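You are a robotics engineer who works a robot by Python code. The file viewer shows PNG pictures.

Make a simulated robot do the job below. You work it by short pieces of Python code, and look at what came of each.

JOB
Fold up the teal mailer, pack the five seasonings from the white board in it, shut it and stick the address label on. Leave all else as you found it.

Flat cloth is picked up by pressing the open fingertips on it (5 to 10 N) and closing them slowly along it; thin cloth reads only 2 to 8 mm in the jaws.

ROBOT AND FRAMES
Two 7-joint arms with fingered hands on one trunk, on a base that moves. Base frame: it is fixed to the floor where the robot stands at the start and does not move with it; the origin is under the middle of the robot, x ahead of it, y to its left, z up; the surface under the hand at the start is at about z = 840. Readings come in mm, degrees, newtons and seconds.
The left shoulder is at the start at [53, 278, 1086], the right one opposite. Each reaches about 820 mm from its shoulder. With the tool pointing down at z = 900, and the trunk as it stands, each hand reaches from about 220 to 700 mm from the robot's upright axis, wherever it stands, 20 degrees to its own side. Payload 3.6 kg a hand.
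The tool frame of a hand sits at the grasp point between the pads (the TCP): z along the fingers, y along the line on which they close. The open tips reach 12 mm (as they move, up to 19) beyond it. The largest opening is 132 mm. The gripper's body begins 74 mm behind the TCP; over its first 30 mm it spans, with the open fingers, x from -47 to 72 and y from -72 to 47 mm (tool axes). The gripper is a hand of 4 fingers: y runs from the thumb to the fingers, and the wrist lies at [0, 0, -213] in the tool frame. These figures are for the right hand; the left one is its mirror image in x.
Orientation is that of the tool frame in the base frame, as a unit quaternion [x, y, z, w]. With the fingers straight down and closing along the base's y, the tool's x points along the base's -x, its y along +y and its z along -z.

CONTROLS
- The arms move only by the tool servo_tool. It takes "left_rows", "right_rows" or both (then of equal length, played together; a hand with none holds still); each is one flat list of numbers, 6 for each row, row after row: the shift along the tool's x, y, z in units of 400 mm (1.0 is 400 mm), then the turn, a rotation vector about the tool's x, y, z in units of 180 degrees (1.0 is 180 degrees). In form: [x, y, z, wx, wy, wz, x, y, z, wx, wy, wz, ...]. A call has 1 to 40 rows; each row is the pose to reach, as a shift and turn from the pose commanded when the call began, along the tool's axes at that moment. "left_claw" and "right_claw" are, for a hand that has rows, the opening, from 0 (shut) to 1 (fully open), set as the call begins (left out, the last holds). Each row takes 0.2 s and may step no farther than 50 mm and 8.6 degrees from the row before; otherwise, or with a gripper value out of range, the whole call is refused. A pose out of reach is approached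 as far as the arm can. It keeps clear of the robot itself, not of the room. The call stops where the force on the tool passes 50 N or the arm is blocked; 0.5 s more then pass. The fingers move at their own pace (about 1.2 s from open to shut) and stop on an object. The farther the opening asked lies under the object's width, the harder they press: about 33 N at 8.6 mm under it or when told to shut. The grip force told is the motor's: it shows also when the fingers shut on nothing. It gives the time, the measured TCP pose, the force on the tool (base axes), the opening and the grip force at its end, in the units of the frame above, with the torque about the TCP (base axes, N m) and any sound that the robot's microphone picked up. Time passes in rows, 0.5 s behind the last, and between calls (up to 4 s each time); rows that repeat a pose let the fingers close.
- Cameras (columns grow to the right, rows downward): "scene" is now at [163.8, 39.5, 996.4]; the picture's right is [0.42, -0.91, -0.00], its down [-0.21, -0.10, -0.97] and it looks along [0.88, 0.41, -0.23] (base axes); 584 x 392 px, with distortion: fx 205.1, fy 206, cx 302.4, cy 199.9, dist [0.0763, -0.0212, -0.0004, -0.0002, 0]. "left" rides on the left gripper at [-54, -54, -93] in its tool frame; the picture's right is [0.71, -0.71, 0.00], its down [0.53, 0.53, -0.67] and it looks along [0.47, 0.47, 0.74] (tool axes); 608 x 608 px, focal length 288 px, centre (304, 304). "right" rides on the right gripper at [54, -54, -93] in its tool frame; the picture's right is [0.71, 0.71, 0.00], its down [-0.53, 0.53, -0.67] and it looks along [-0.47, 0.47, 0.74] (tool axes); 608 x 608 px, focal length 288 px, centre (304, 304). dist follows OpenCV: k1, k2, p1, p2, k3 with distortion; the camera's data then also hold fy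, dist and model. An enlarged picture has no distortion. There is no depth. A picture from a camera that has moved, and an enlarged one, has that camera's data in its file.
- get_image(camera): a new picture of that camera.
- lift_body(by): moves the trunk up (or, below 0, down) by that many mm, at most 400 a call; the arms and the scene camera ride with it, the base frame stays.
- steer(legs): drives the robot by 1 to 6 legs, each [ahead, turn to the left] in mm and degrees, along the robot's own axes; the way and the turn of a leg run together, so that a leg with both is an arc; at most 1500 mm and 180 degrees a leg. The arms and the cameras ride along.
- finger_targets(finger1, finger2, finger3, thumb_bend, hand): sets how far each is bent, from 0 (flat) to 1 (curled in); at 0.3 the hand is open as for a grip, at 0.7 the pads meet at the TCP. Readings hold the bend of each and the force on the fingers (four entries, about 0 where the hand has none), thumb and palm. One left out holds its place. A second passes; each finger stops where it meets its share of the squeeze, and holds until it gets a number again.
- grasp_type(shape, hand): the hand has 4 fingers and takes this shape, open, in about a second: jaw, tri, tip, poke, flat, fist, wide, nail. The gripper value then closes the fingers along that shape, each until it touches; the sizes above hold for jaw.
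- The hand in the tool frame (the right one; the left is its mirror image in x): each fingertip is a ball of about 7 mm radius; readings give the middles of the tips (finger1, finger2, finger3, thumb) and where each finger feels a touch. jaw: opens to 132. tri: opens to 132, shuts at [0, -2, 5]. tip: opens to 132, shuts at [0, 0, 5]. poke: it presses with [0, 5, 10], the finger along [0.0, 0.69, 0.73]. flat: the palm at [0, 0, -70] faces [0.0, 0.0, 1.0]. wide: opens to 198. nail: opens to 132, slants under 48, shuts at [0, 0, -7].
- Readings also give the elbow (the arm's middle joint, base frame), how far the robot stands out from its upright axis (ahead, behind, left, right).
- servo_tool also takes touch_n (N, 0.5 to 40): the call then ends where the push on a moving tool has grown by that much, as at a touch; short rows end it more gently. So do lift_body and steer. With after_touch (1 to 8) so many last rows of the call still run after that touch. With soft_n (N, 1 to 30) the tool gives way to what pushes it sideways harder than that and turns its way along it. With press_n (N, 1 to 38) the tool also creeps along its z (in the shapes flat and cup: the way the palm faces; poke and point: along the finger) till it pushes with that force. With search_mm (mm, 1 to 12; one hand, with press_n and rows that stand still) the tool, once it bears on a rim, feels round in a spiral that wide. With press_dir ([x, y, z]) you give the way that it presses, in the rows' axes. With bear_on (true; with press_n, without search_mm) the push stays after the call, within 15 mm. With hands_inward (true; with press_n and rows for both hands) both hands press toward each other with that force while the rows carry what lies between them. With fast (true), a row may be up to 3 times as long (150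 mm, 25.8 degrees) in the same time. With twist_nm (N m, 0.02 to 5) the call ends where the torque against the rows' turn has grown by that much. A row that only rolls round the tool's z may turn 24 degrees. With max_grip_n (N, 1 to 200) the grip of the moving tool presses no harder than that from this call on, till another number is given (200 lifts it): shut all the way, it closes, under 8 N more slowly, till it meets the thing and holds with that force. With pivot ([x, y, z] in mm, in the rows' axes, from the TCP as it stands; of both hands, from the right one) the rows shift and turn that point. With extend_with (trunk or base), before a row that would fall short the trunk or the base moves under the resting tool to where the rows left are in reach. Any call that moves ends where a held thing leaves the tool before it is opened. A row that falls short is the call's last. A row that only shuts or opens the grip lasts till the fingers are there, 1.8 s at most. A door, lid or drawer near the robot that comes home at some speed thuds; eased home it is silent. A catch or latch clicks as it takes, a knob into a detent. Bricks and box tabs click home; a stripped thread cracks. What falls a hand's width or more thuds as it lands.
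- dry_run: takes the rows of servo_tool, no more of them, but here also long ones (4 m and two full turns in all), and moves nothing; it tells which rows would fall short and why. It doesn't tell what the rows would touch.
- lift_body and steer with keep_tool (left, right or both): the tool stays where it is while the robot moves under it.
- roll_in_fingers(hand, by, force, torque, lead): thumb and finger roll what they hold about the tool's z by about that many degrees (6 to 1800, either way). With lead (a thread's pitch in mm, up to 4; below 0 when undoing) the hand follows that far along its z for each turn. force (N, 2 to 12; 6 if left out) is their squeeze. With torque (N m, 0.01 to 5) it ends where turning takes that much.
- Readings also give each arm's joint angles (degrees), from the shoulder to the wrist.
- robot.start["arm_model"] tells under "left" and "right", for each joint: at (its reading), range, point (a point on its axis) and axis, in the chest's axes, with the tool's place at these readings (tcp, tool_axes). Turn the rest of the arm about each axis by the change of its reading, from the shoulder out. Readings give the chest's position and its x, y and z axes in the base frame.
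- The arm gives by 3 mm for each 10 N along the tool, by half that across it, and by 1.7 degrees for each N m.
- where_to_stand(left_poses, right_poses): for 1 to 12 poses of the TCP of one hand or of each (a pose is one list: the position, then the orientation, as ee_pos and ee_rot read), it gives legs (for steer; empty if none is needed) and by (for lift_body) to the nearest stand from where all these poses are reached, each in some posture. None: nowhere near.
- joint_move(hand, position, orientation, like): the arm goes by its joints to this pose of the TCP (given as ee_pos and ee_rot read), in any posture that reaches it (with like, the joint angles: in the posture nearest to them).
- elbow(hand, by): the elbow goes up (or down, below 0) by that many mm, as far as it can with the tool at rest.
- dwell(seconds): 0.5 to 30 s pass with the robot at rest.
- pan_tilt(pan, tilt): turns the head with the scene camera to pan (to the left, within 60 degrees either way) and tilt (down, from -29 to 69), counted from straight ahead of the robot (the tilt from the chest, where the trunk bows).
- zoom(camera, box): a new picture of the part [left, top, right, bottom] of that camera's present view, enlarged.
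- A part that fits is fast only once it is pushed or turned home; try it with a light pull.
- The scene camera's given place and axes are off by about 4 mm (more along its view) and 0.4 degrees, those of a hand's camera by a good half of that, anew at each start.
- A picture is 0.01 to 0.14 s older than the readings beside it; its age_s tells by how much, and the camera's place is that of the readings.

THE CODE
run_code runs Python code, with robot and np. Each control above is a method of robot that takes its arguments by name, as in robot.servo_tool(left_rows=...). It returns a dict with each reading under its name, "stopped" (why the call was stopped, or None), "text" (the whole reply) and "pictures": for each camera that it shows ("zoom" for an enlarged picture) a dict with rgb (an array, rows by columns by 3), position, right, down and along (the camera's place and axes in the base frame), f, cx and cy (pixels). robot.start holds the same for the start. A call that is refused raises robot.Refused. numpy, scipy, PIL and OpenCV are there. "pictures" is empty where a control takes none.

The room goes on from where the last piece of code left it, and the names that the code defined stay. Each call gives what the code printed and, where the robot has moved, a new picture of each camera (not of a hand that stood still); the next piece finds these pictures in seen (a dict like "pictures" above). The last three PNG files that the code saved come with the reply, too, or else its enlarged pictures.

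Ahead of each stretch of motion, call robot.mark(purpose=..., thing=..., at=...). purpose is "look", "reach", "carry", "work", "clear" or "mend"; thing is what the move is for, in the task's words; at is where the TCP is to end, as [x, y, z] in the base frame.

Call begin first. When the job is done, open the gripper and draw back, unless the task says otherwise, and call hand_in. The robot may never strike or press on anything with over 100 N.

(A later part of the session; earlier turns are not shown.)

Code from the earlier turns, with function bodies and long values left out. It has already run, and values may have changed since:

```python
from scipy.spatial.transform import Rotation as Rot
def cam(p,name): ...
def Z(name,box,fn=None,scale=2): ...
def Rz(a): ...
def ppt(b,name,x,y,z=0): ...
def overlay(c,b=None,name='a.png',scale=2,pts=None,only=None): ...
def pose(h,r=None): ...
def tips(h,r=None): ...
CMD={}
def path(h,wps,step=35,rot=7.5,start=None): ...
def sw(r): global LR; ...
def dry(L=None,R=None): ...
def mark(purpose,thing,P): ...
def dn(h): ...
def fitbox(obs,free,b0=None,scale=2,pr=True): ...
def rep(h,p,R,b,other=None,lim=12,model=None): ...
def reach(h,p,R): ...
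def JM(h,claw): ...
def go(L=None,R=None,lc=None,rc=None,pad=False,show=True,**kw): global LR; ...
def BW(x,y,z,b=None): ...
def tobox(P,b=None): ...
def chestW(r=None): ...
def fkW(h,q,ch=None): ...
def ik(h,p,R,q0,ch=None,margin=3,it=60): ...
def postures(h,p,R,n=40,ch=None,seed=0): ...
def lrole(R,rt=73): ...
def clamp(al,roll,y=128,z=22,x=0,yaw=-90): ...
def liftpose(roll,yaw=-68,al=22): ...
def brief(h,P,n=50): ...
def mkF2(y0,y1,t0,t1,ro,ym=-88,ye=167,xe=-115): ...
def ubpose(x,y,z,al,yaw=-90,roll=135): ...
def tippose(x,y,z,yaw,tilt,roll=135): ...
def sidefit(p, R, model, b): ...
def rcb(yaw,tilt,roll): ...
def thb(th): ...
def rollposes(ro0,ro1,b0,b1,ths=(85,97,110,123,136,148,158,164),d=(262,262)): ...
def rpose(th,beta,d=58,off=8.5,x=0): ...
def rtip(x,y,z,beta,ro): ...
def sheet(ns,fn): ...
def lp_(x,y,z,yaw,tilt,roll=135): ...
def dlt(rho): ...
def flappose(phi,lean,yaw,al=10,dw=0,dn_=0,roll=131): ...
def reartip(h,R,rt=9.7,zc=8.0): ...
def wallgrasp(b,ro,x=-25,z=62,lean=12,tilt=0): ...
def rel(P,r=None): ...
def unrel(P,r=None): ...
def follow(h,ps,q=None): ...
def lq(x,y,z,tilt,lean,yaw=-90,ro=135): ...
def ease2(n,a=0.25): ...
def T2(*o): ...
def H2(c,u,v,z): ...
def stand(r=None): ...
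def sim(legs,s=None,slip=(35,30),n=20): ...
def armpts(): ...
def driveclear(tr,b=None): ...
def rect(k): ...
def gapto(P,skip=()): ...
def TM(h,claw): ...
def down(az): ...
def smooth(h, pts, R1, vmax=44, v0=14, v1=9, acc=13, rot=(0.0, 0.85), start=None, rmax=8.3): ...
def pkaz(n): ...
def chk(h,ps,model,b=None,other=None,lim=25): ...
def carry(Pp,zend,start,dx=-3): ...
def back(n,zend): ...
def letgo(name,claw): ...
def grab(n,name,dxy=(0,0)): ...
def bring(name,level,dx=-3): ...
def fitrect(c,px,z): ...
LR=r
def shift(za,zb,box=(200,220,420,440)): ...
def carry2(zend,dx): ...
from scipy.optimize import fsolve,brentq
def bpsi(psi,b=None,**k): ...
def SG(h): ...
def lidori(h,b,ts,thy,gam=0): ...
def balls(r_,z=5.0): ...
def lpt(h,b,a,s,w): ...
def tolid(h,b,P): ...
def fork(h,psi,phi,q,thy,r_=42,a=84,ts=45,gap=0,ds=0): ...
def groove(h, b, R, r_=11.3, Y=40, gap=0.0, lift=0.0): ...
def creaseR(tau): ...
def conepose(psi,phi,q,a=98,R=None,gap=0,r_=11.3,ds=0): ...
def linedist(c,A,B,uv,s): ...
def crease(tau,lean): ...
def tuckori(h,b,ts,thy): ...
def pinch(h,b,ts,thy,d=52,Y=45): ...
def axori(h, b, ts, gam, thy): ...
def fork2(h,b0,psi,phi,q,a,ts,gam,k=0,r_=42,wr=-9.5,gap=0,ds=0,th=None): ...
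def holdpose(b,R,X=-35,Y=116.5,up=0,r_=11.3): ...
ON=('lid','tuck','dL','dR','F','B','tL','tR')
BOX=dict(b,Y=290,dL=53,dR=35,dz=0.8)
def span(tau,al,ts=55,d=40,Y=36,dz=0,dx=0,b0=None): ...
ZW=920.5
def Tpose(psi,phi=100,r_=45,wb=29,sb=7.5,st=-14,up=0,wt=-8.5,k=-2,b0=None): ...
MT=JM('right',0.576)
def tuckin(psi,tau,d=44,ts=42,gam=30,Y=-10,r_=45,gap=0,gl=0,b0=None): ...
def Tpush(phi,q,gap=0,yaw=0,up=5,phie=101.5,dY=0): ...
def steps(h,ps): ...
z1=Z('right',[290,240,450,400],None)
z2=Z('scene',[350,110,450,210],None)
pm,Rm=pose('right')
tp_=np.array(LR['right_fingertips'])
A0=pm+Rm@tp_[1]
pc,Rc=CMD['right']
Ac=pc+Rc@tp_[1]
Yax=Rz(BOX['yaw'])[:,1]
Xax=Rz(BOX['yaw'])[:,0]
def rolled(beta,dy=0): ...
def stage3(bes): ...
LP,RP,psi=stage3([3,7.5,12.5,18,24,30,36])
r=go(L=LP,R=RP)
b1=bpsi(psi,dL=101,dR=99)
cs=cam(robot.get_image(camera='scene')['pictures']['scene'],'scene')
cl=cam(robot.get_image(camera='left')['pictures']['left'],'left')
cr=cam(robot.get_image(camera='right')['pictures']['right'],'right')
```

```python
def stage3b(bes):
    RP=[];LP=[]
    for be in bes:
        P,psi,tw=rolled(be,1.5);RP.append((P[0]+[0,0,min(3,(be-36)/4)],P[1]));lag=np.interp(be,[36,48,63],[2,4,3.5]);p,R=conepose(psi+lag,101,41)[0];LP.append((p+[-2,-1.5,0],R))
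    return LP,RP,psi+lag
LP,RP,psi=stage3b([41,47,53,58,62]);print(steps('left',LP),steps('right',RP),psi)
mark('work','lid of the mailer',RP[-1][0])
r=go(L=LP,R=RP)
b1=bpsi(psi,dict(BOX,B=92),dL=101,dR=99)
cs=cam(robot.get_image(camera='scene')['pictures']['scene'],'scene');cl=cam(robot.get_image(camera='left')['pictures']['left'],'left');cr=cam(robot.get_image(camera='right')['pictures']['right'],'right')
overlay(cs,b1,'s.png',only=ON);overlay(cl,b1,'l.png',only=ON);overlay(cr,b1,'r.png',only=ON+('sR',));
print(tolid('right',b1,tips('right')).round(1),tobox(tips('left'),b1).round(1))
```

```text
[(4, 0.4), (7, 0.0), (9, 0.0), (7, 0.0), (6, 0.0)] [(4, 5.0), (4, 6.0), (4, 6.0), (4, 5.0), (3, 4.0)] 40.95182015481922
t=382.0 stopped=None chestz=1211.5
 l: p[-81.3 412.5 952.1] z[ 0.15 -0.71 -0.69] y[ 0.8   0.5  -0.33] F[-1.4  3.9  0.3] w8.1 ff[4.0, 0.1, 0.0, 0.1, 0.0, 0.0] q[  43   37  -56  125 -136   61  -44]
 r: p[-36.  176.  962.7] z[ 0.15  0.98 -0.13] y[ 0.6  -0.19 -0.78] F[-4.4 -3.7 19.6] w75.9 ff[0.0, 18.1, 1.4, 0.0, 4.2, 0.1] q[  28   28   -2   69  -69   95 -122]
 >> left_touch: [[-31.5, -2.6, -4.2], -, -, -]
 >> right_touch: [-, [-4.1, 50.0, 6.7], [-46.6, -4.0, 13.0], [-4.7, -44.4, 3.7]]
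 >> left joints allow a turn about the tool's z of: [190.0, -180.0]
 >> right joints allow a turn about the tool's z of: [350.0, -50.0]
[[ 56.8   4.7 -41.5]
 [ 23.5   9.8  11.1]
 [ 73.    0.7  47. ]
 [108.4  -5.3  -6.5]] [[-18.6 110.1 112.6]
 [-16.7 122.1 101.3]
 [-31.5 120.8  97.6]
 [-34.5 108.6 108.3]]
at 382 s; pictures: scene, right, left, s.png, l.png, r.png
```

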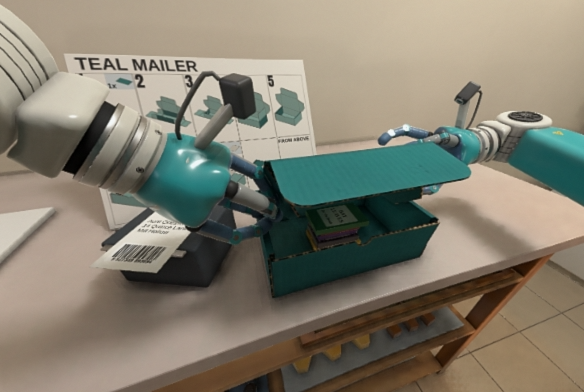

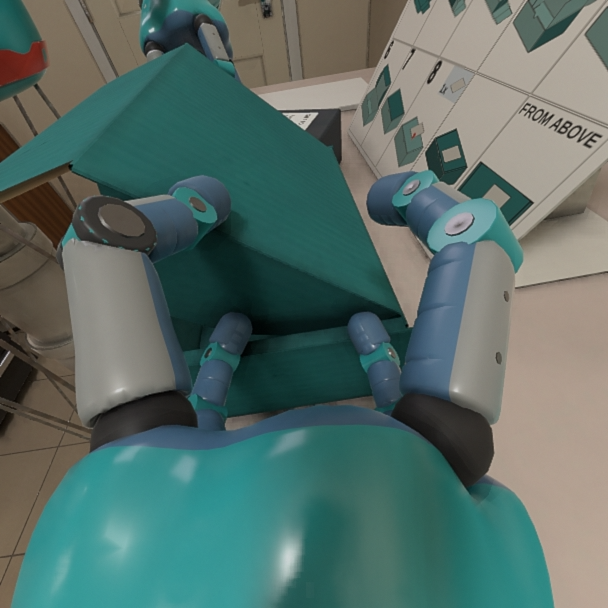

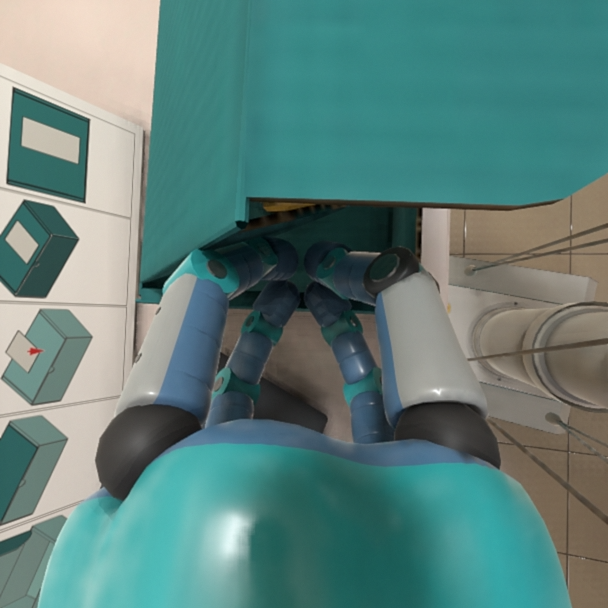

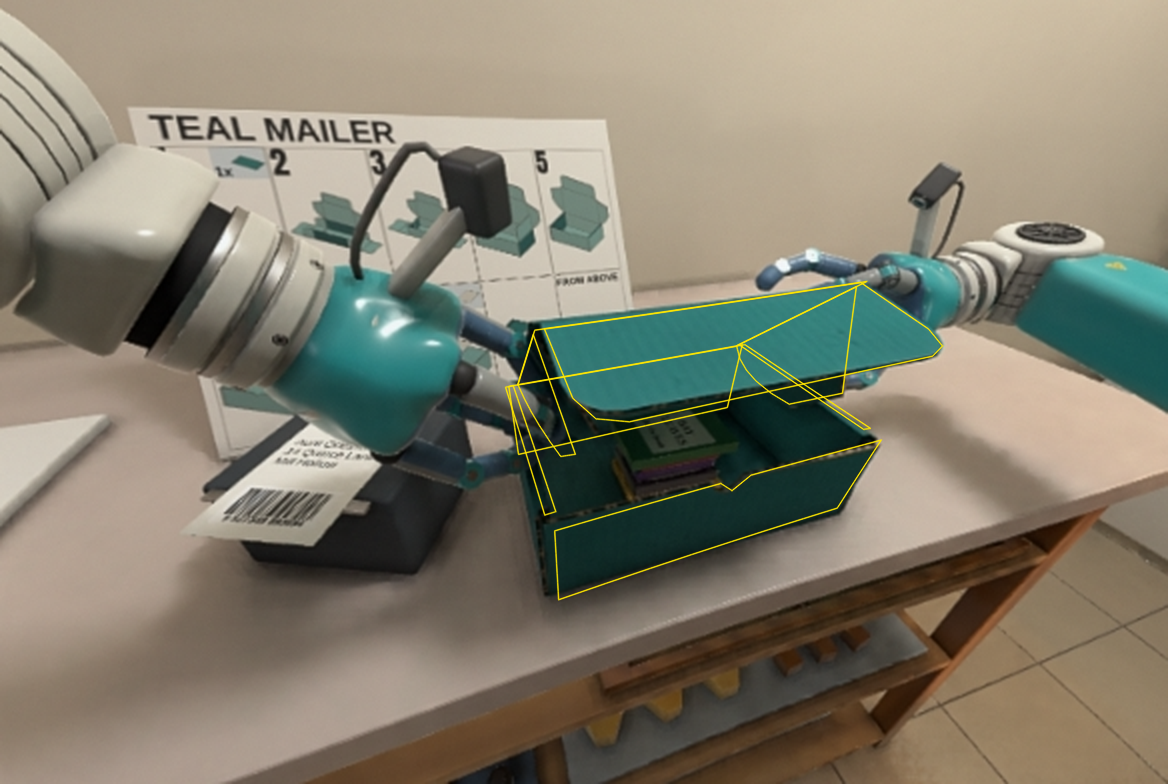

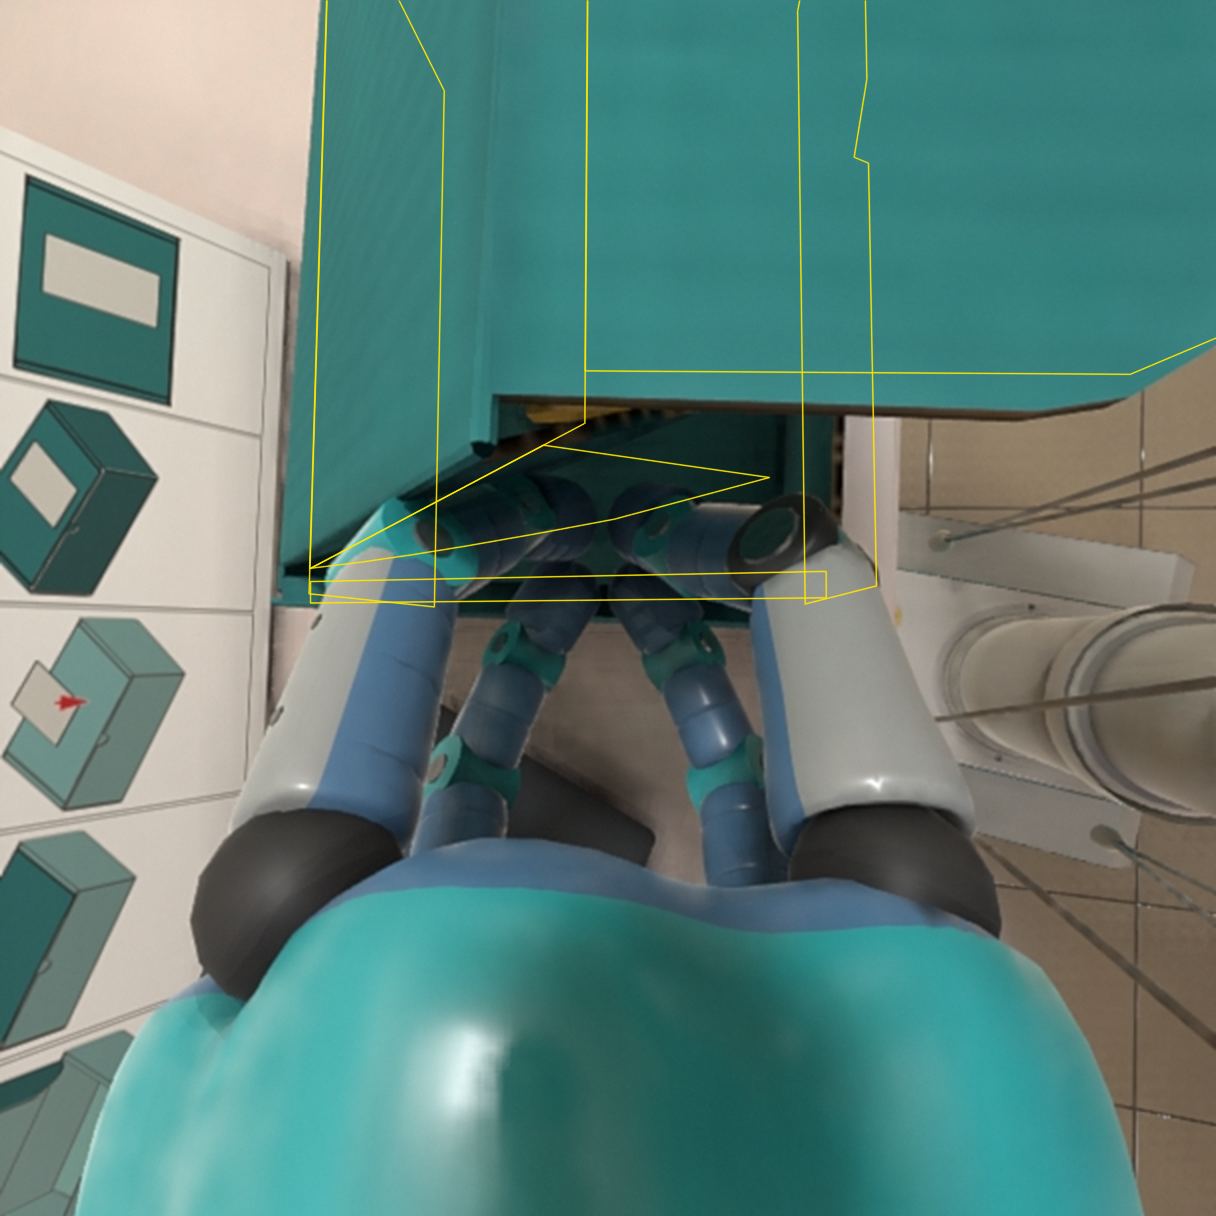

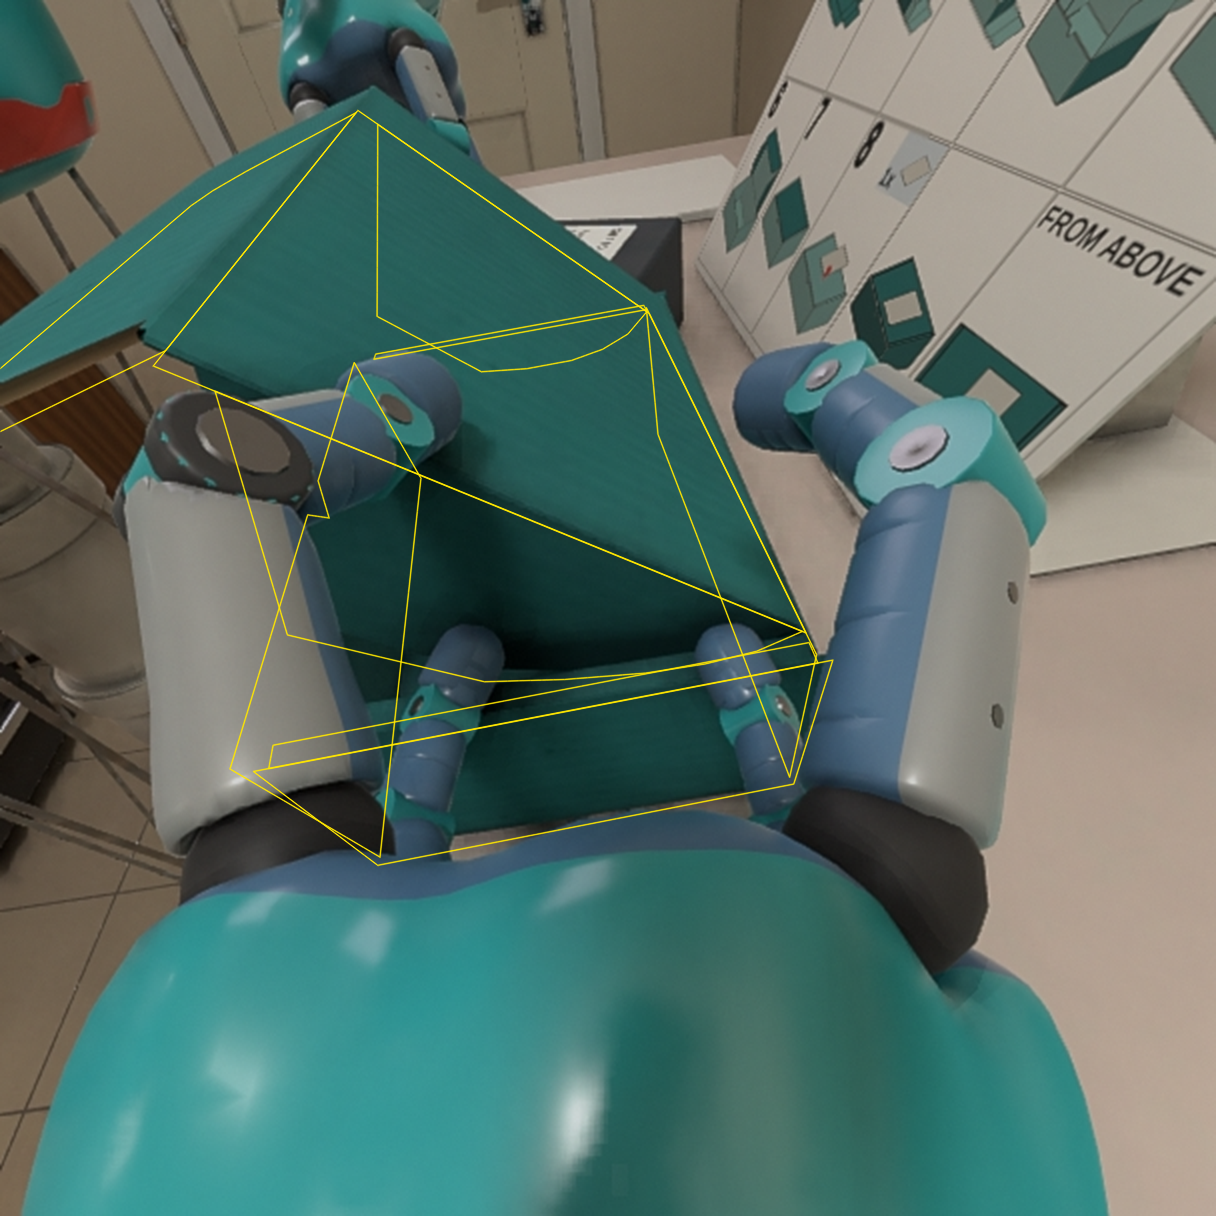

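```python
oS=[(cs,(548,596),('base',-77.5,120.8,-1.5)),(cs,(839,513),('base',-77.5,-120.8,-1.5)),(cs,(878,440),('F',-153,-116.5)),(cs,(546,523),('F',-153,116.5)),(cs,(727,488),('F',-142,0)),(cs,(862,281),('lid',300.7,-109)),(cs,(528,322),('lid',300.7,109)),(cs,(845,394),('dR',270,-176.5))]
oL=[(cl,(484,448),('lid',300.7,109)),(cl,(283,572),('lid',153.5,109)),(cl,(1030,416),('tuck',352,104))]
oR=[(cr,(142,335),('lid',300.7,-109)),(cr,(373,87),('lid',300.7,109,-1.5)),(cr,(663,293),('lid',153.5,116,-1.5)),(cr,(805,634),('lid',153.5,-109))]
ball=fitbox(oS+oL+oR,['X','Y','yaw','B','lid','tuck','dR','F','dz'],b1);print(180-ball['B']-ball['lid'])
z1=Z('left',[110,190,450,380],None);overlay(z1,ball,'a.png',scale=1.8,only=('tL','lid','dL','F'),pts=tips('left'))
z2=Z('scene',[220,130,480,310],None);overlay(z2,ball,'b.png',scale=2,only=('tL','tR','lid','tuck','F'),pts=tips('left'))
print(tobox(tips('left'),ball).round(1),tolid('right',ball,tips('right')).round(1))
```

```text
{'X': -54.3, 'Y': 294.4, 'yaw': -2.6, 'B': 91.1, 'lid': 47.3, 'tuck': 57.1, 'dR': 96.1, 'F': 83.8, 'dz': 4.2} res [-4.  0.  3. -2.  3.  1. -2. -1. -2. -0.  3. -5. -2. -4. -0. -5.  1. -4.  1. -9.  3.  6.  4. -2.  4.  3. -0.  7.  1. -2.]
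41.60000000000001
[[-24.7 107.9 110.4]
 [-23.2 120.   99.1]
 [-37.9 118.2  95.4]
 [-40.5 105.9 106.1]] [[ 55.2   3.9 -39.8]
 [ 21.1   9.3  12.3]
 [ 70.4   2.5  48.9]
 [106.6  -3.8  -3.9]]
at 382 s; pictures: a.png, b.png
```

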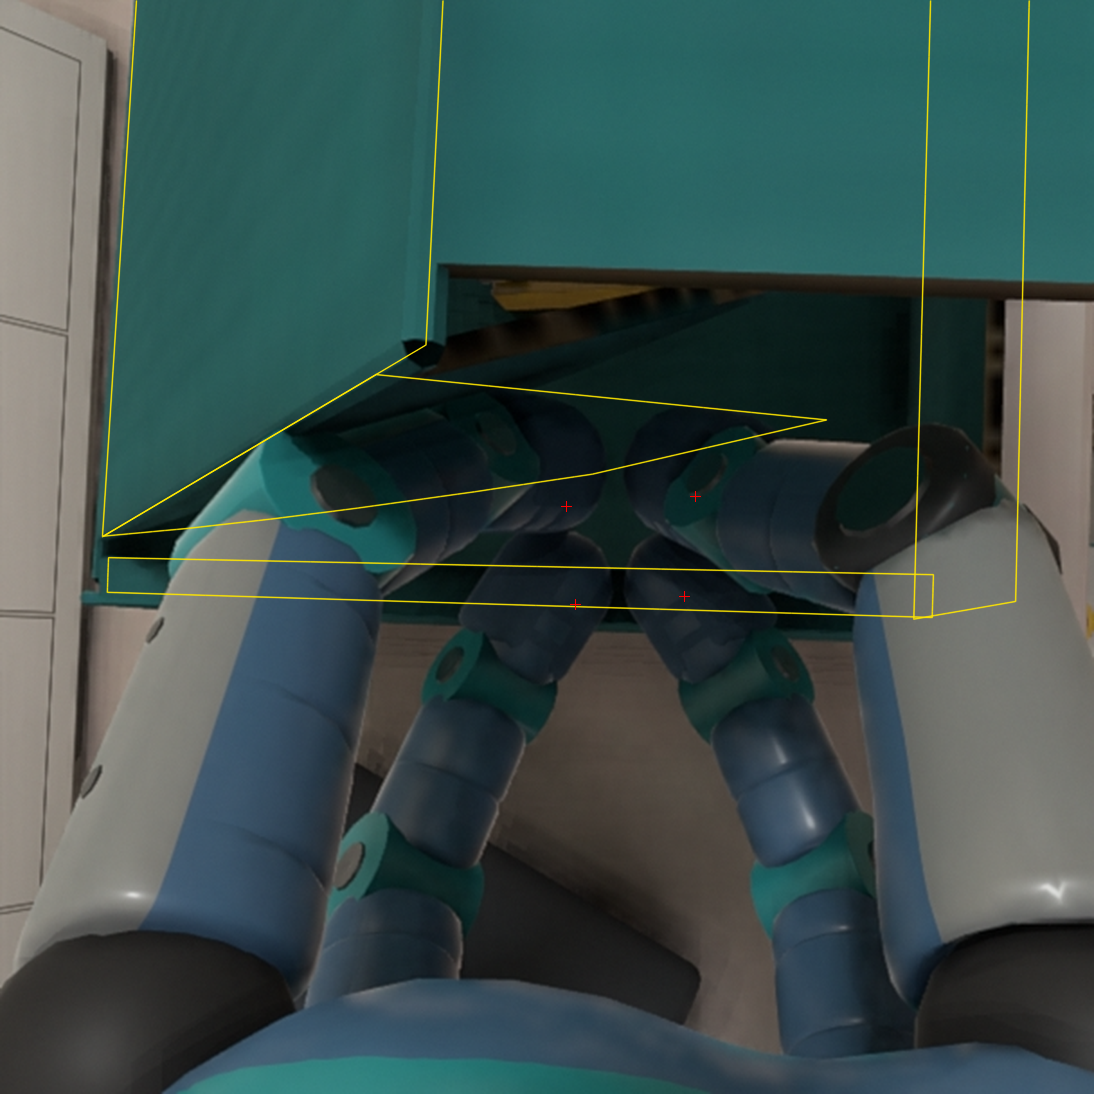

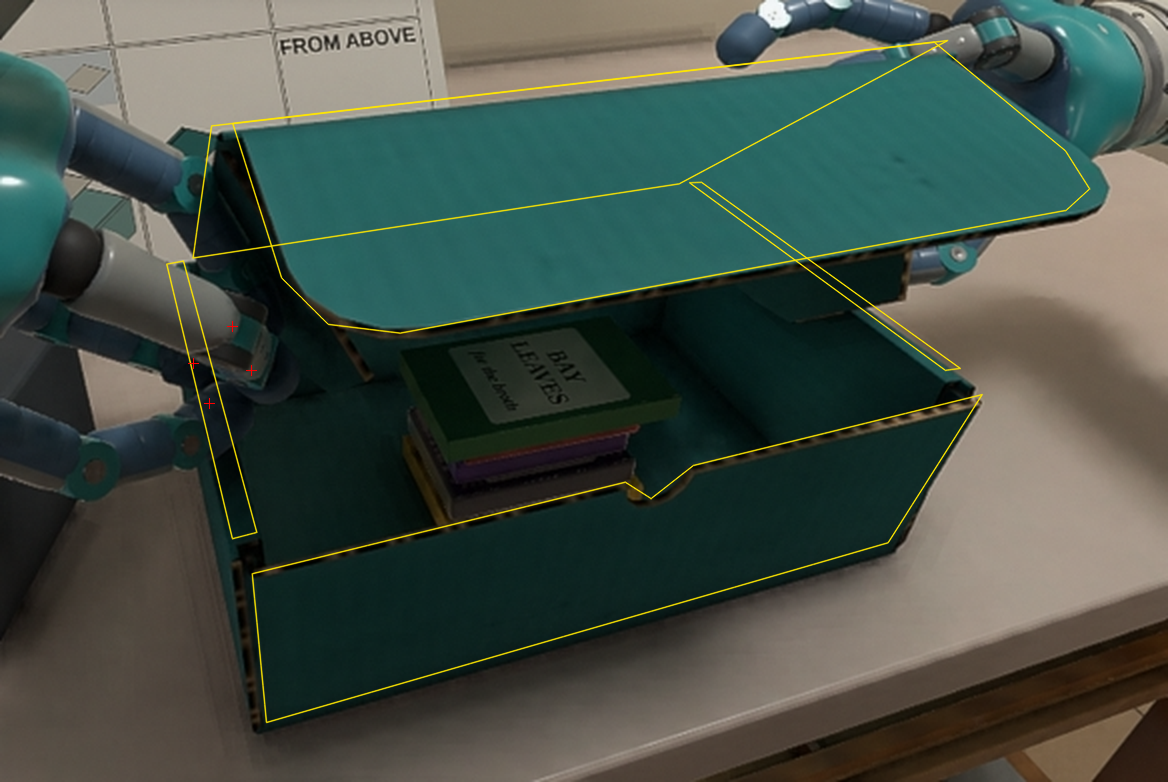

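```python
BOX=dict(ball,dz=2.0,dL=90,dR=90,tuck=55)
Rh=axori('left',BOX,61,8,135);Hh_=holdpose(BOX,Rh,X=-42,Y=118,up=1)
p1=CMD['left'][0]
LA=smooth('left',[p1+[-6,5,-3],Hh_[0]+[0,1,6],Hh_[0]],Rh,v0=6,v1=3,acc=3,vmax=8,rot=(0,0.8))
print(steps('left',LA),Hh_[0]);chk('left',LA[-2:],JM('left',0.065));print(follow('left',LA)[-1])
dry(L=LA)
```

```text
[(5, 5.7), (7, 7.6), (5, 4.2), (3, 0.0)] [-92.18990279 414.74200392 939.43296142]
2 rows [('dL', (-7.3, 'f1d', 1)), ('tL', (-1.0, 'f3d', 1)), ('sL', (0.5, 'f3d', 1)), ('iL', (1.1, 'f3d', 1)), ('eFL', (2.9, 'f3d', 1)), ('disp', (22.4, 'palm', 1)), ('lid', (23.4, 'f1p', 0))]
(array([  35.03219246,   42.90915588,  -57.10191574,  120.51007372, -123.13779678,   35.05717212,  -59.58829345]), np.float64(8.6682989378658e-05))
every row is in reach
left fingertips at the last pose, as now bent (base frame): [[349.0, 310.0, 945.0], [347.0, 319.0, 932.0], [333.0, 314.0, 930.0], [333.0, 306.0, 943.0]]
at 382 s; pictures: scene
```

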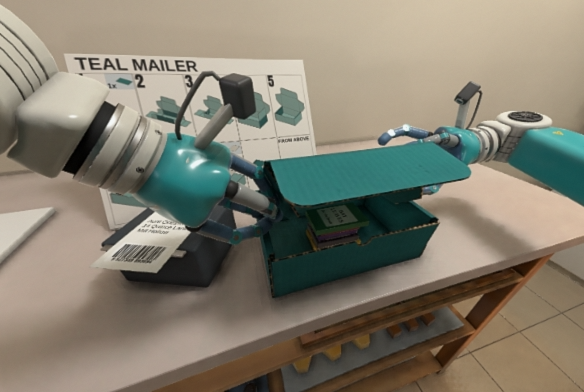

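```python
def holdpose2(b,R,X,Y,up=0,r_=14.3):
    B=balls(r_)@R.T;S=Rz(b['yaw'])[:,1];o=B[np.argsort(B@S)[:2]];m=o.mean(0);m[2]=o[:,2].min()
    P=BW(X,Y,0,b);P[2]=ZW+7+up;return (P-m,R)
Rh=axori('left',BOX,50,5,135);Hh_=holdpose2(BOX,Rh,-42,118.3,up=2)
LA=smooth('left',[p1+[-6,11,-2],Hh_[0]+[0,2,12],Hh_[0]],Rh,v0=7,v1=4,acc=3,vmax=10,rot=(0,0.8))
print(steps('left',LA),Hh_[0],tobox(Hh_[0]+balls(14.3)@Rh.T).round(1));chk('left',LA[-2:],JM('left',0.11))
mark('work','mailer, steadied by its left wall',Hh_[0])
r=go(L=LA,lc=0.11)
print(tobox(tips('left')).round(1))
z1=Z('left',[110,190,450,380],None);overlay(z1,BOX,'a.png',scale=1.8,only=('tL','lid','dL','F'),pts=tips('left'))
z2=Z('scene',[220,130,480,310],None);overlay(z2,BOX,'b.png',scale=2,only=('tL','tR','lid','tuck','F'),pts=tips('left'));
```

```text
[(6, 1.8), (8, 2.6), (8, 2.6), (8, 2.6), (6, 0.4), (3, 0.0)] [-90.02714479 424.78476281 925.86651445] [[-50.7 131.3  70.6]
 [-30.6 131.3  72.3]
 [-31.9 118.3  87.8]
 [-52.1 118.3  86. ]]
2 rows [('tL', (-0.6, 'thd', 1)), ('dL', (0.5, 'f1d', 1)), ('sL', (1.0, 'thd', 1)), ('iL', (1.7, 'thd', 1)), ('eFL', (3.4, 'thd', 1)), ('disp', (17.6, 'f2p', 1)), ('F', (24.9, 'thd', 1))]
t=383.8 stopped=None chestz=1211.5
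 l: p[-88.2 424.7 930.2] z[ 0.02 -0.76 -0.64] y[ 0.78  0.42 -0.47] F[-0.2  5.9  7.3] w14.3 ff[0.7, 2.5, 5.8, 0.0, 0.0, 0.1] q[  39   42  -56  121 -124   50  -53]
 r: p[-37.7 177.9 964.6] z[ 0.15  0.98 -0.13] y[ 0.61 -0.19 -0.77] F[-3.5 -2.8 18.2] w76.4 ff[0.0, 18.8, 1.3, 0.1, 1.9, 0.0] q[  28   27   -2   68  -69   95 -123]
 >> left_touch: [[-19.1, -4.0, 9.3], [-2.8, 10.6, 12.4], [8.5, -1.7, 10.5], -]
 >> right_touch: [-, [-3.8, 49.4, 7.2], [-45.7, -4.4, 12.9], [-4.6, -44.9, 4.0]]
 >> left joints allow a turn about the tool's z of: [180.0, -240.0]
[[-29.9 118.1  91.8]
 [-29.3 131.7  78.2]
 [-46.1 131.2  79.5]
 [-50.  118.2  90. ]]
at 384 s; pictures: scene, left, a.png, b.png
```

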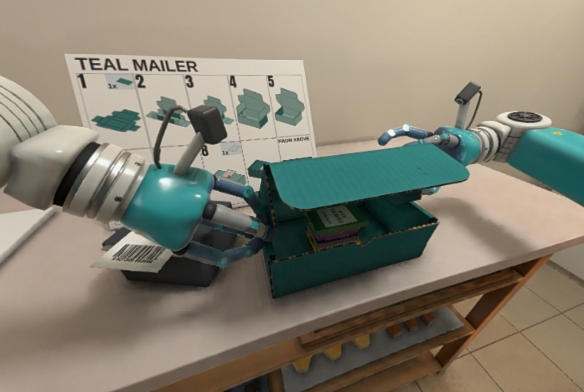

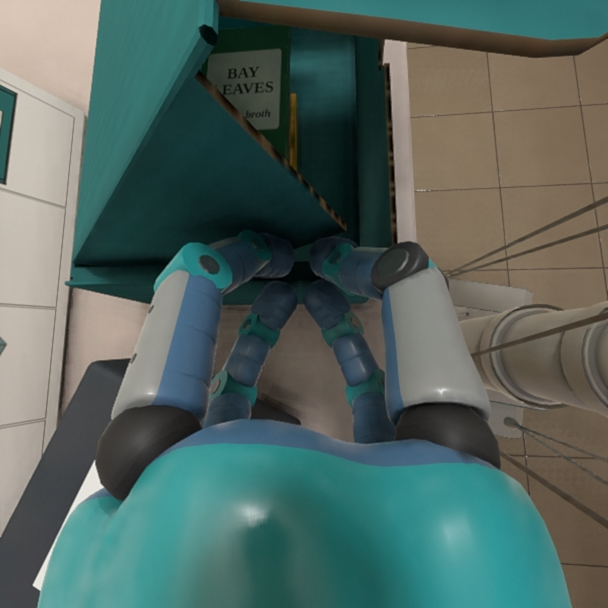

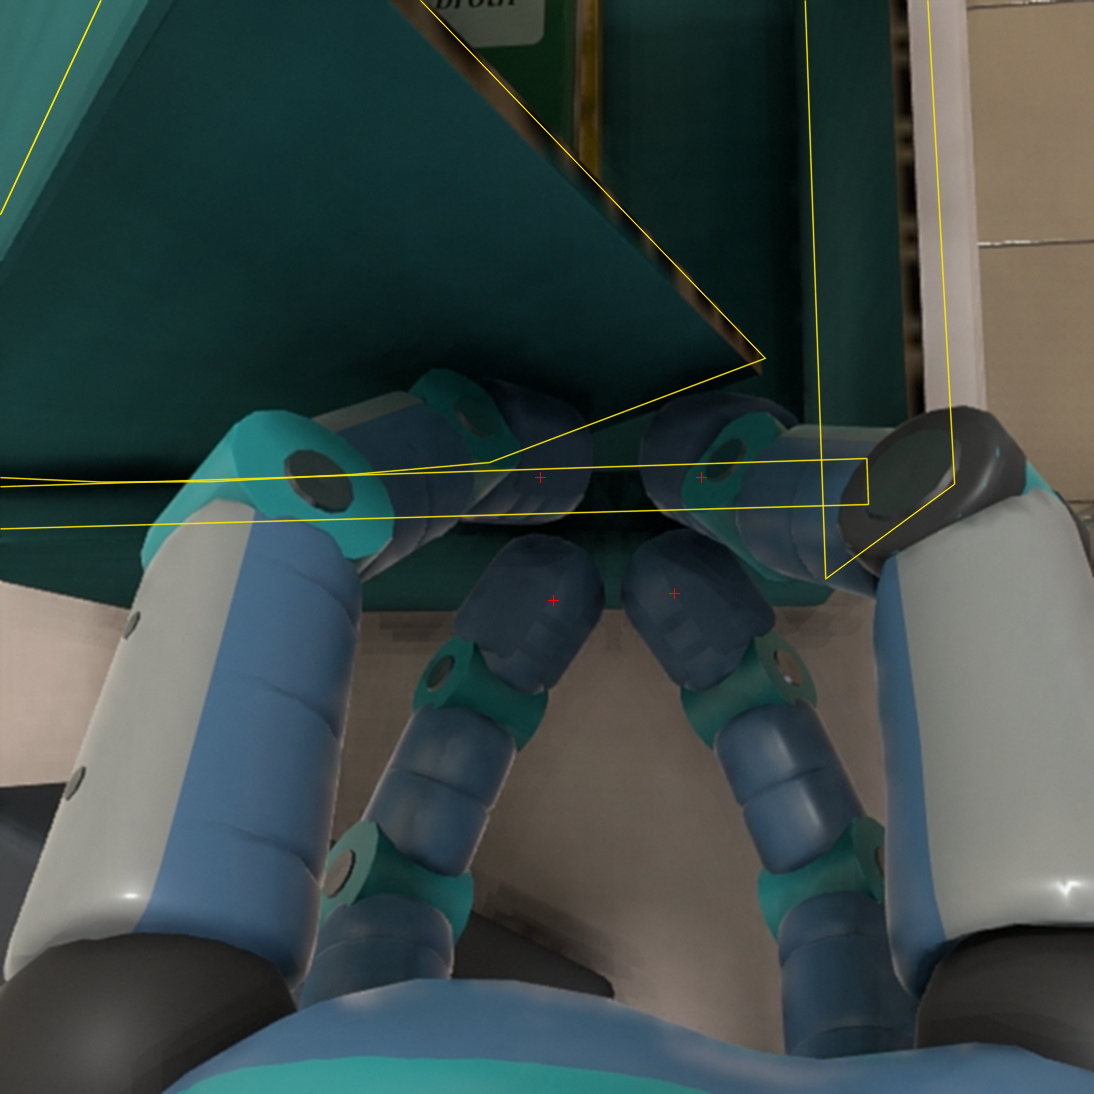

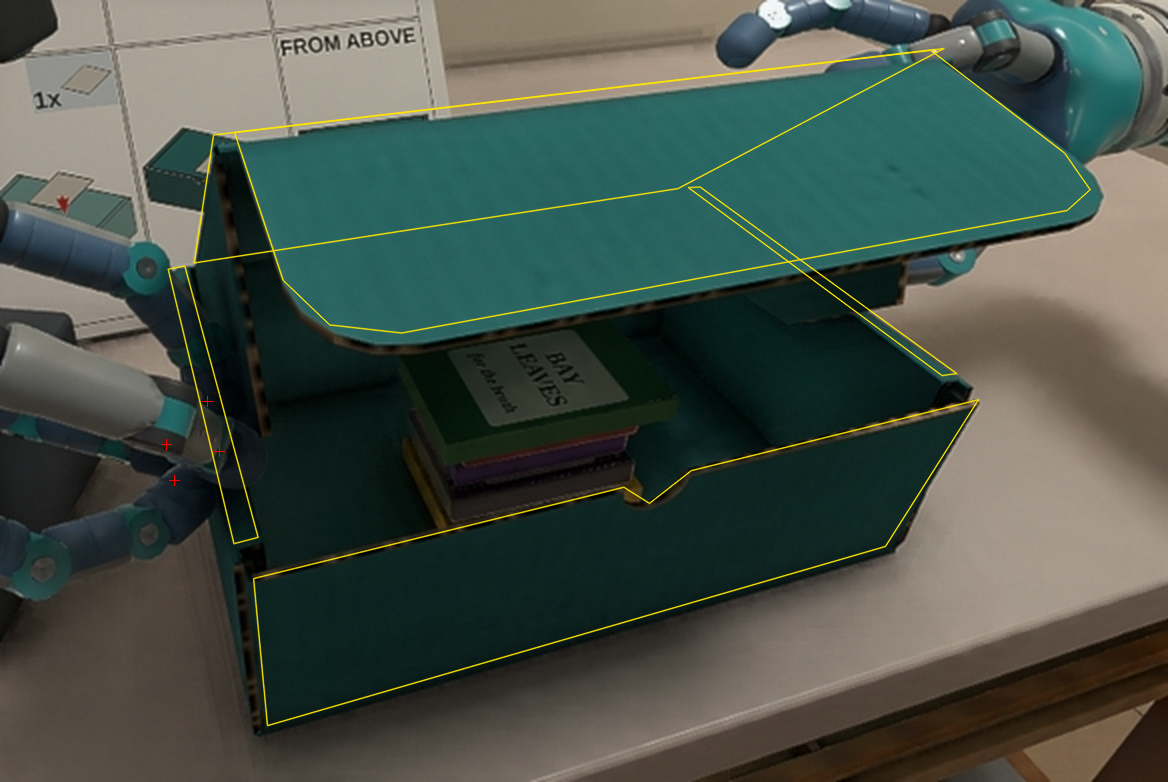

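```python
p,R=pose('left');print(tobox(p+R@np.array([8.5,-1.7,10.5])).round(1),tobox(p+R@np.array([-2.8,10.6,12.4])).round(1),CMD['left'][0])
pc_,Rc_=CMD['left'];tg=np.array([pc_[0],p[1]+1.0,pc_[2]-3])
r=go(L=[(tg,Rc_)]*5,press_n=18,press_dir=dn('left'),bear_on=True)
print(tobox(tips('left')).round(1))
z1=Z('left',[110,190,450,380],None);overlay(z1,BOX,'a.png',scale=1.8,only=('tL','lid','dL','F'),pts=tips('left'));
```

```text
[-46.  123.7  75.6] [-29.2 122.7  75.4] [-90.02714479 424.78476281 925.86651445]
t=385.1 stopped=None chestz=1211.6
 l: p[-89.2 425.9 923.2] z[ 0.02 -0.78 -0.63] y[ 0.78  0.41 -0.48] F[-1.2  6.1 17.6] w14.7 ff[15.1, 0.0, 0.0, 0.1, 2.6, 0.0] q[  38   42  -56  121 -124   48  -54]
 r: p[-36.6 178.  964.7] z[ 0.15  0.98 -0.13] y[ 0.61 -0.19 -0.77] F[-1.  -3.4 19.9] w76.0 ff[0.1, 18.6, 1.7, 0.1, 2.0, 0.1] q[  28   28   -2   68  -69   95 -123]
 >> left_mean force: [-2.65, 4.45, 11.72]
 >> left_still pressing with: 18
 >> left_touch: [[-13.3, 4.1, 11.4], -, -, [2.9, -12.3, 10.4]]
 >> right_mean force: [-2.35, -3.73, 19.6]
 >> right_touch: [-, [-2.8, 50.5, 8.3], [-46.2, -4.5, 13.2], [-4.9, -44.1, 3.6]]
 >> left joints allow a turn about the tool's z of: [180.0, -230.0]
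[[-31.  119.4  85. ]
 [-29.8 130.9  69.4]
 [-49.7 133.1  66.9]
 [-51.3 119.4  83.6]]
at 385 s; pictures: scene, left, a.png
```

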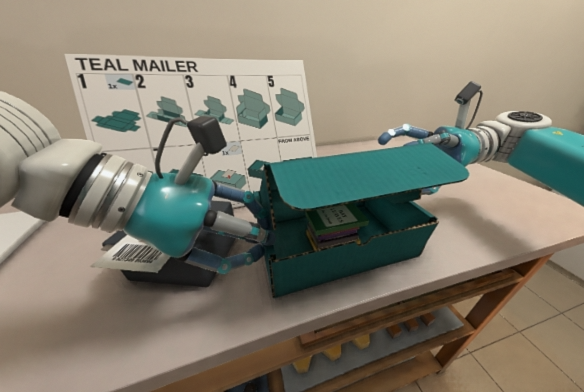

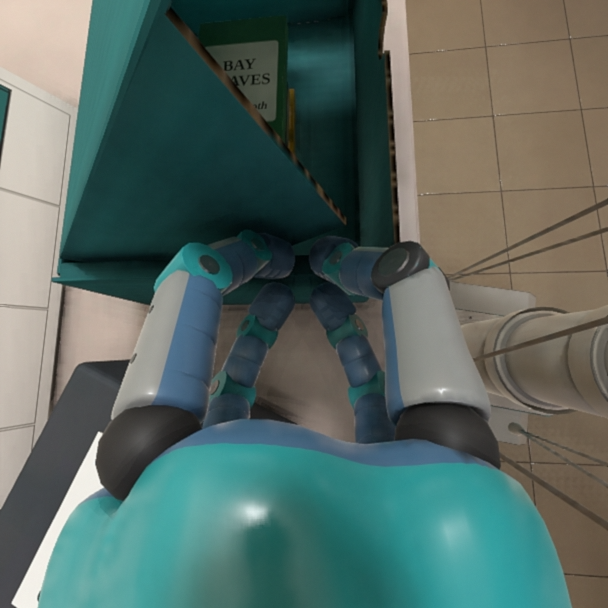

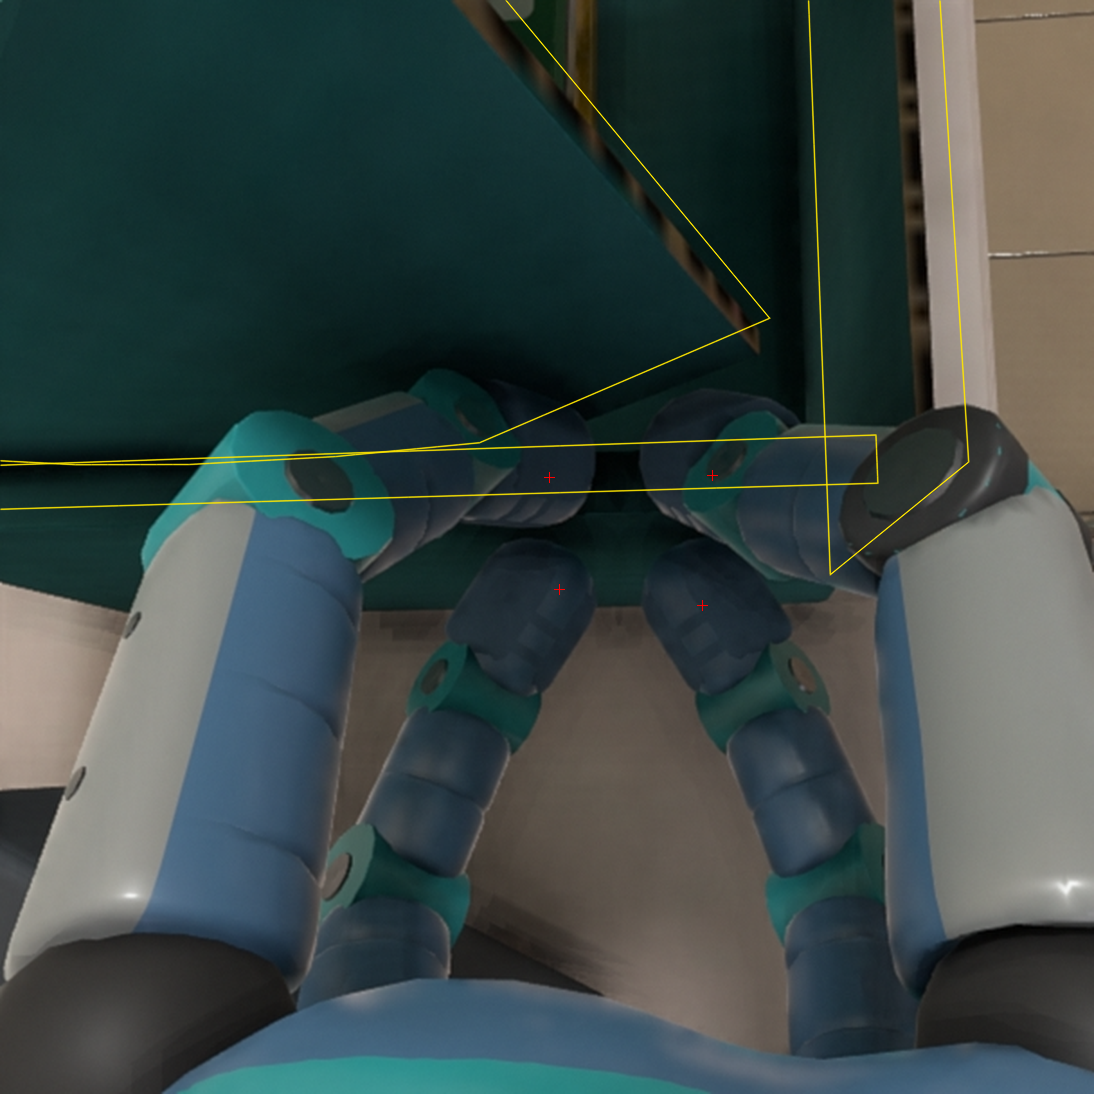

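```python
def tuckin(psi,tau,d=43,ts=38,gam=30,Y=15,r_=45,gap=0,gl=0,b0=None,off=8.0):
    b=bpsi(psi,b0 or BOX,tuck=tau,dL=90,dR=90);P=ppt(b,'tuck',300.7+d,Y,-off-gap)
    def f(th):
        R=axori('right',b,ts,gam,th);B=balls(r_)@R.T;p=P-B[2];return p,R,tolid('right',b,p+B[1])
    T=np.arange(-275,-160,2.0);v=np.array([f(t)[2][2]+off+gl for t in T])
    i=[i for i in range(1,len(T)) if v[i-1]*v[i]<0][-1];th=brentq(lambda t:f(t)[2][2]+off+gl,T[i-1],T[i]);p,R,l=f(th)
    return (p,R),b,th,l
TI=[(52,55,12,44),(44,66,18,44),(37,80,27,43),(33,94,37,42),(31,108,46,41),(25,108,51,41),(19,108,56,41)]
ps=[]
for psi,tau,g,d in TI:
    P,b,th,l=tuckin(psi,tau,d=d,gam=g);ps.append(P);print(psi,tau,P[0].round(0),P[1][:,2].round(2),round(th),l.round(0),round(reach('right',*P)),tobox(ppt(b,'tuck',371.3,0,-1.5),b).round(0),rep('right',*P,b,other=pose('left'),model=MT,lim=12))
dry(R=ps);print([q.round(0) for q,e in follow('right',path('right',ps))][-1])
```

```text
52 55 [ -73.  315. 1062.] [ 0.19  0.61 -0.77] -193 [137. -97.  -8.] 361 [-87.   0. 191.] lid/f2d:-0.8 tuck/f3d:-0.8 tuck/f2d:4.4 lid/f2m:4.6 tuck/f2m:5.1
44 66 [ -93.  322. 1041.] [ 0.27  0.6  -0.75] -203 [ 132. -105.   -8.] 325 [-97.  -0. 155.] lid/f2d:-0.8 tuck/f3d:-0.8 lid/f2m:4.9 tuck/f2m:6.4 tuck/f2d:7.0
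37 80 [-105.  325. 1019.] [ 0.39  0.6  -0.7 ] -207 [ 125. -108.   -8.] 295 [-96.   0. 119.] lid/f2d:-0.8 tuck/f3d:-0.8 lid/f2m:4.4 tuck/f2m:8.2 tuck/f2d:9.2 tuck/f3m:11.8
33 94 [-105.  323. 1005.] [ 0.5   0.59 -0.63] -203 [ 118. -105.   -8.] 278 [-84.  -0.  97.] lid/f2d:-0.8 tuck/f3d:-0.8 lid/f2m:3.1 tuck/f2m:10.7 tuck/f3m:11.2 lid/f2p:11.5 tuck/f2d:11.7
31 108 [-100.  318.  998.] [ 0.59  0.59 -0.55] -195 [111. -99.  -8.] 275 [-69.  -0.  85.] lid/f2d:-0.8 tuck/f3d:-0.8 lid/f2m:1.4 lid/f2p:6.8 tuck/f2p:9.0 tuck/f3m:10.4
25 108 [-107.  319.  984.] [ 0.64  0.59 -0.5 ] -196 [ 110. -100.   -8.] 271 [-69.  -0.  70.] lid/f2d:-0.8 tuck/f3d:-0.8 lid/f2m:1.6 lid/f2p:7.4 tuck/f2p:9.8 tuck/f3m:10.2
19 108 [-112.  319.  970.] [ 0.68  0.59 -0.44] -197 [ 110. -100.   -8.] 274 [-67.  -0.  55.] lid/f2d:-0.8 tuck/f3d:-0.8 lid/f2m:1.9 F/f3d:4.5 lid/f2p:8.0 F/f3m:9.1 tuck/f3m:10.1
every row is in reach
right fingertips at the last pose, as now bent (base frame): [[363.0, 236.0, 1009.0], [388.0, 198.0, 965.0], [337.0, 206.0, 929.0], [312.0, 244.0, 973.0]]
[   9.   37.  -32.  136. -144.   51.  -81.]
at 385 s; pictures: scene
```

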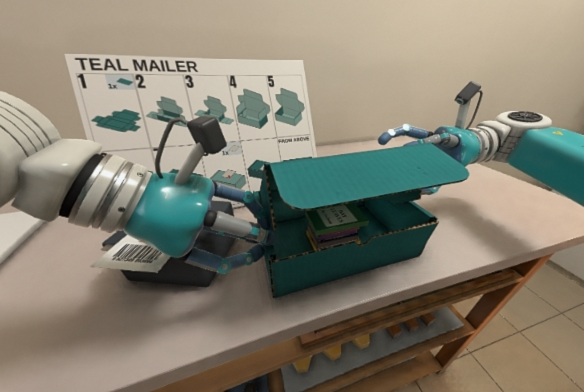

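```python
PRE,bp,th,l=tuckin(53,55,d=44,ts=42,gam=14,gap=14,gl=14);print(PRE[0],th)
pc_,Rc_=CMD['right'];pm,_=pose('right');print(pc_,pm)
first=[(pc_+[0,-3,8],Rc_),(pm+[0,-8,6],Rc_)]
R2=smooth('right',[pm+[-5,-19,30],pm+[-16,-18,85],[-66,215,1098],[-76,280,1092],PRE[0]],PRE[1],start=first[-1],rot=(0.2,0.9),v0=16,v1=9,acc=9,vmax=34)
RA=first+R2
for ps_ in(42,54):
    chk('right',R2,MT,bpsi(ps_,tuck=55),other=pose('left'))
for P in R2: print(P[0].round(0),rep('right',*P,bpsi(54,tuck=55),model=MT,lim=12))
print(steps('right',RA));dry(R=RA)
```

```text
[ -74.09002069  317.91518439 1082.44568927] -199.09316958901047
[-32.23777529 180.62372748 952.19034226] [-36.63142379 178.04195795 964.7       ]
11 rows [('dR', (8.3, 'f3d', 0)), ('lid', (12.1, 'thd', 0)), ('tR', (20.4, 'f2d', 0)), ('sR', (21.1, 'f2d', 0)), ('tuck', (21.1, 'f3d', 3)), ('iR', (23.9, 'f2d', 0))]
11 rows [('dR', (0.9, 'thd', 0)), ('lid', (4.2, 'thd', 0)), ('tuck', (10.6, 'f3d', 4)), ('tR', (20.4, 'f2d', 0)), ('sR', (21.1, 'f2d', 0)), ('iR', (23.9, 'f2d', 0))]
[-39. 163. 983.] dR/thd:0.9 lid/thd:4.2 dR/f3d:8.3
[ -43.  159. 1004.] dR/thd:5.7 lid/thd:6.1 tuck/thd:11.3
[ -49.  160. 1034.] 
[ -56.  164. 1063.] 
[ -60.  184. 1085.] tuck/f3d:10.6
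[ -65.  211. 1098.] 
[ -71.  241. 1097.] 
[ -76.  271. 1093.] 
[ -76.  295. 1089.] 
[ -75.  310. 1085.] 
[ -74.  318. 1082.] tuck/f3d:10.9 lid/f2d:11.0 tuck/f2d:11.4
[(9, 0.0), (14, 0.0), (14, 0.0), (22, 0.0), (30, 2.9), (30, 6.4), (30, 6.4), (30, 6.4), (30, 6.4), (30, 6.4), (24, 4.5), (16, 0.0), (8, 0.0)]
every row is in reach
right fingertips at the last pose, as now bent (base frame): [[417.0, 255.0, 1099.0], [414.0, 210.0, 1056.0], [351.0, 211.0, 1060.0], [354.0, 257.0, 1104.0]]
at 385 s; pictures: scene
```

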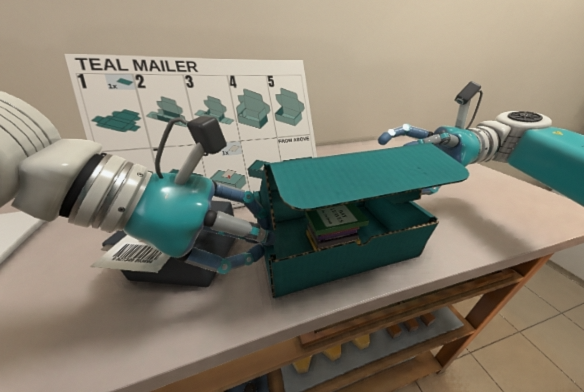

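```python
mark('reach','lid and tuck flap of the mailer',PRE[0])
r=go(R=RA)
cs=cam(robot.get_image(camera='scene')['pictures']['scene'],'scene');cl=cam(robot.get_image(camera='left')['pictures']['left'],'left');cr=cam(robot.get_image(camera='right')['pictures']['right'],'right')
b1=bpsi(48)
overlay(cs,b1,'s.png',only=ON);overlay(cl,b1,'l.png',only=ON);overlay(cr,b1,'r.png',only=ON,pts=tips('right'));
```

```text
t=388.2 stopped=None chestz=1211.0
 l: p[-85.7 421.1 921.4] z[ 0.02 -0.78 -0.63] y[ 0.77  0.41 -0.48] F[ 1.8 -1.7 17. ] w15.6 ff[18.1, 15.4, 0.0, 0.0, 15.9, 0.1] q[  38   41  -56  120 -124   48  -54]
 r: p[ -78.2  315.1 1083.4] z[ 0.21  0.66 -0.72] y[ 0.44 -0.72 -0.53] F[-0.1 -0.2  0.2] w75.5 ff[0.0, 0.2, 0.1, 0.0, 0.1, 0.0] q[ 46  37 -22 119 -96  88 -55]
 >> left_still pressing with: 18
 >> left_touch: [[-12.1, 4.4, 12.3], [-1.7, 4.8, 6.7], -, [2.4, -16.9, 11.5]]
 >> right joints allow a turn about the tool's z of: [230.0, -110.0]
at 388 s; pictures: scene, right, left, s.png, l.png, r.png
```

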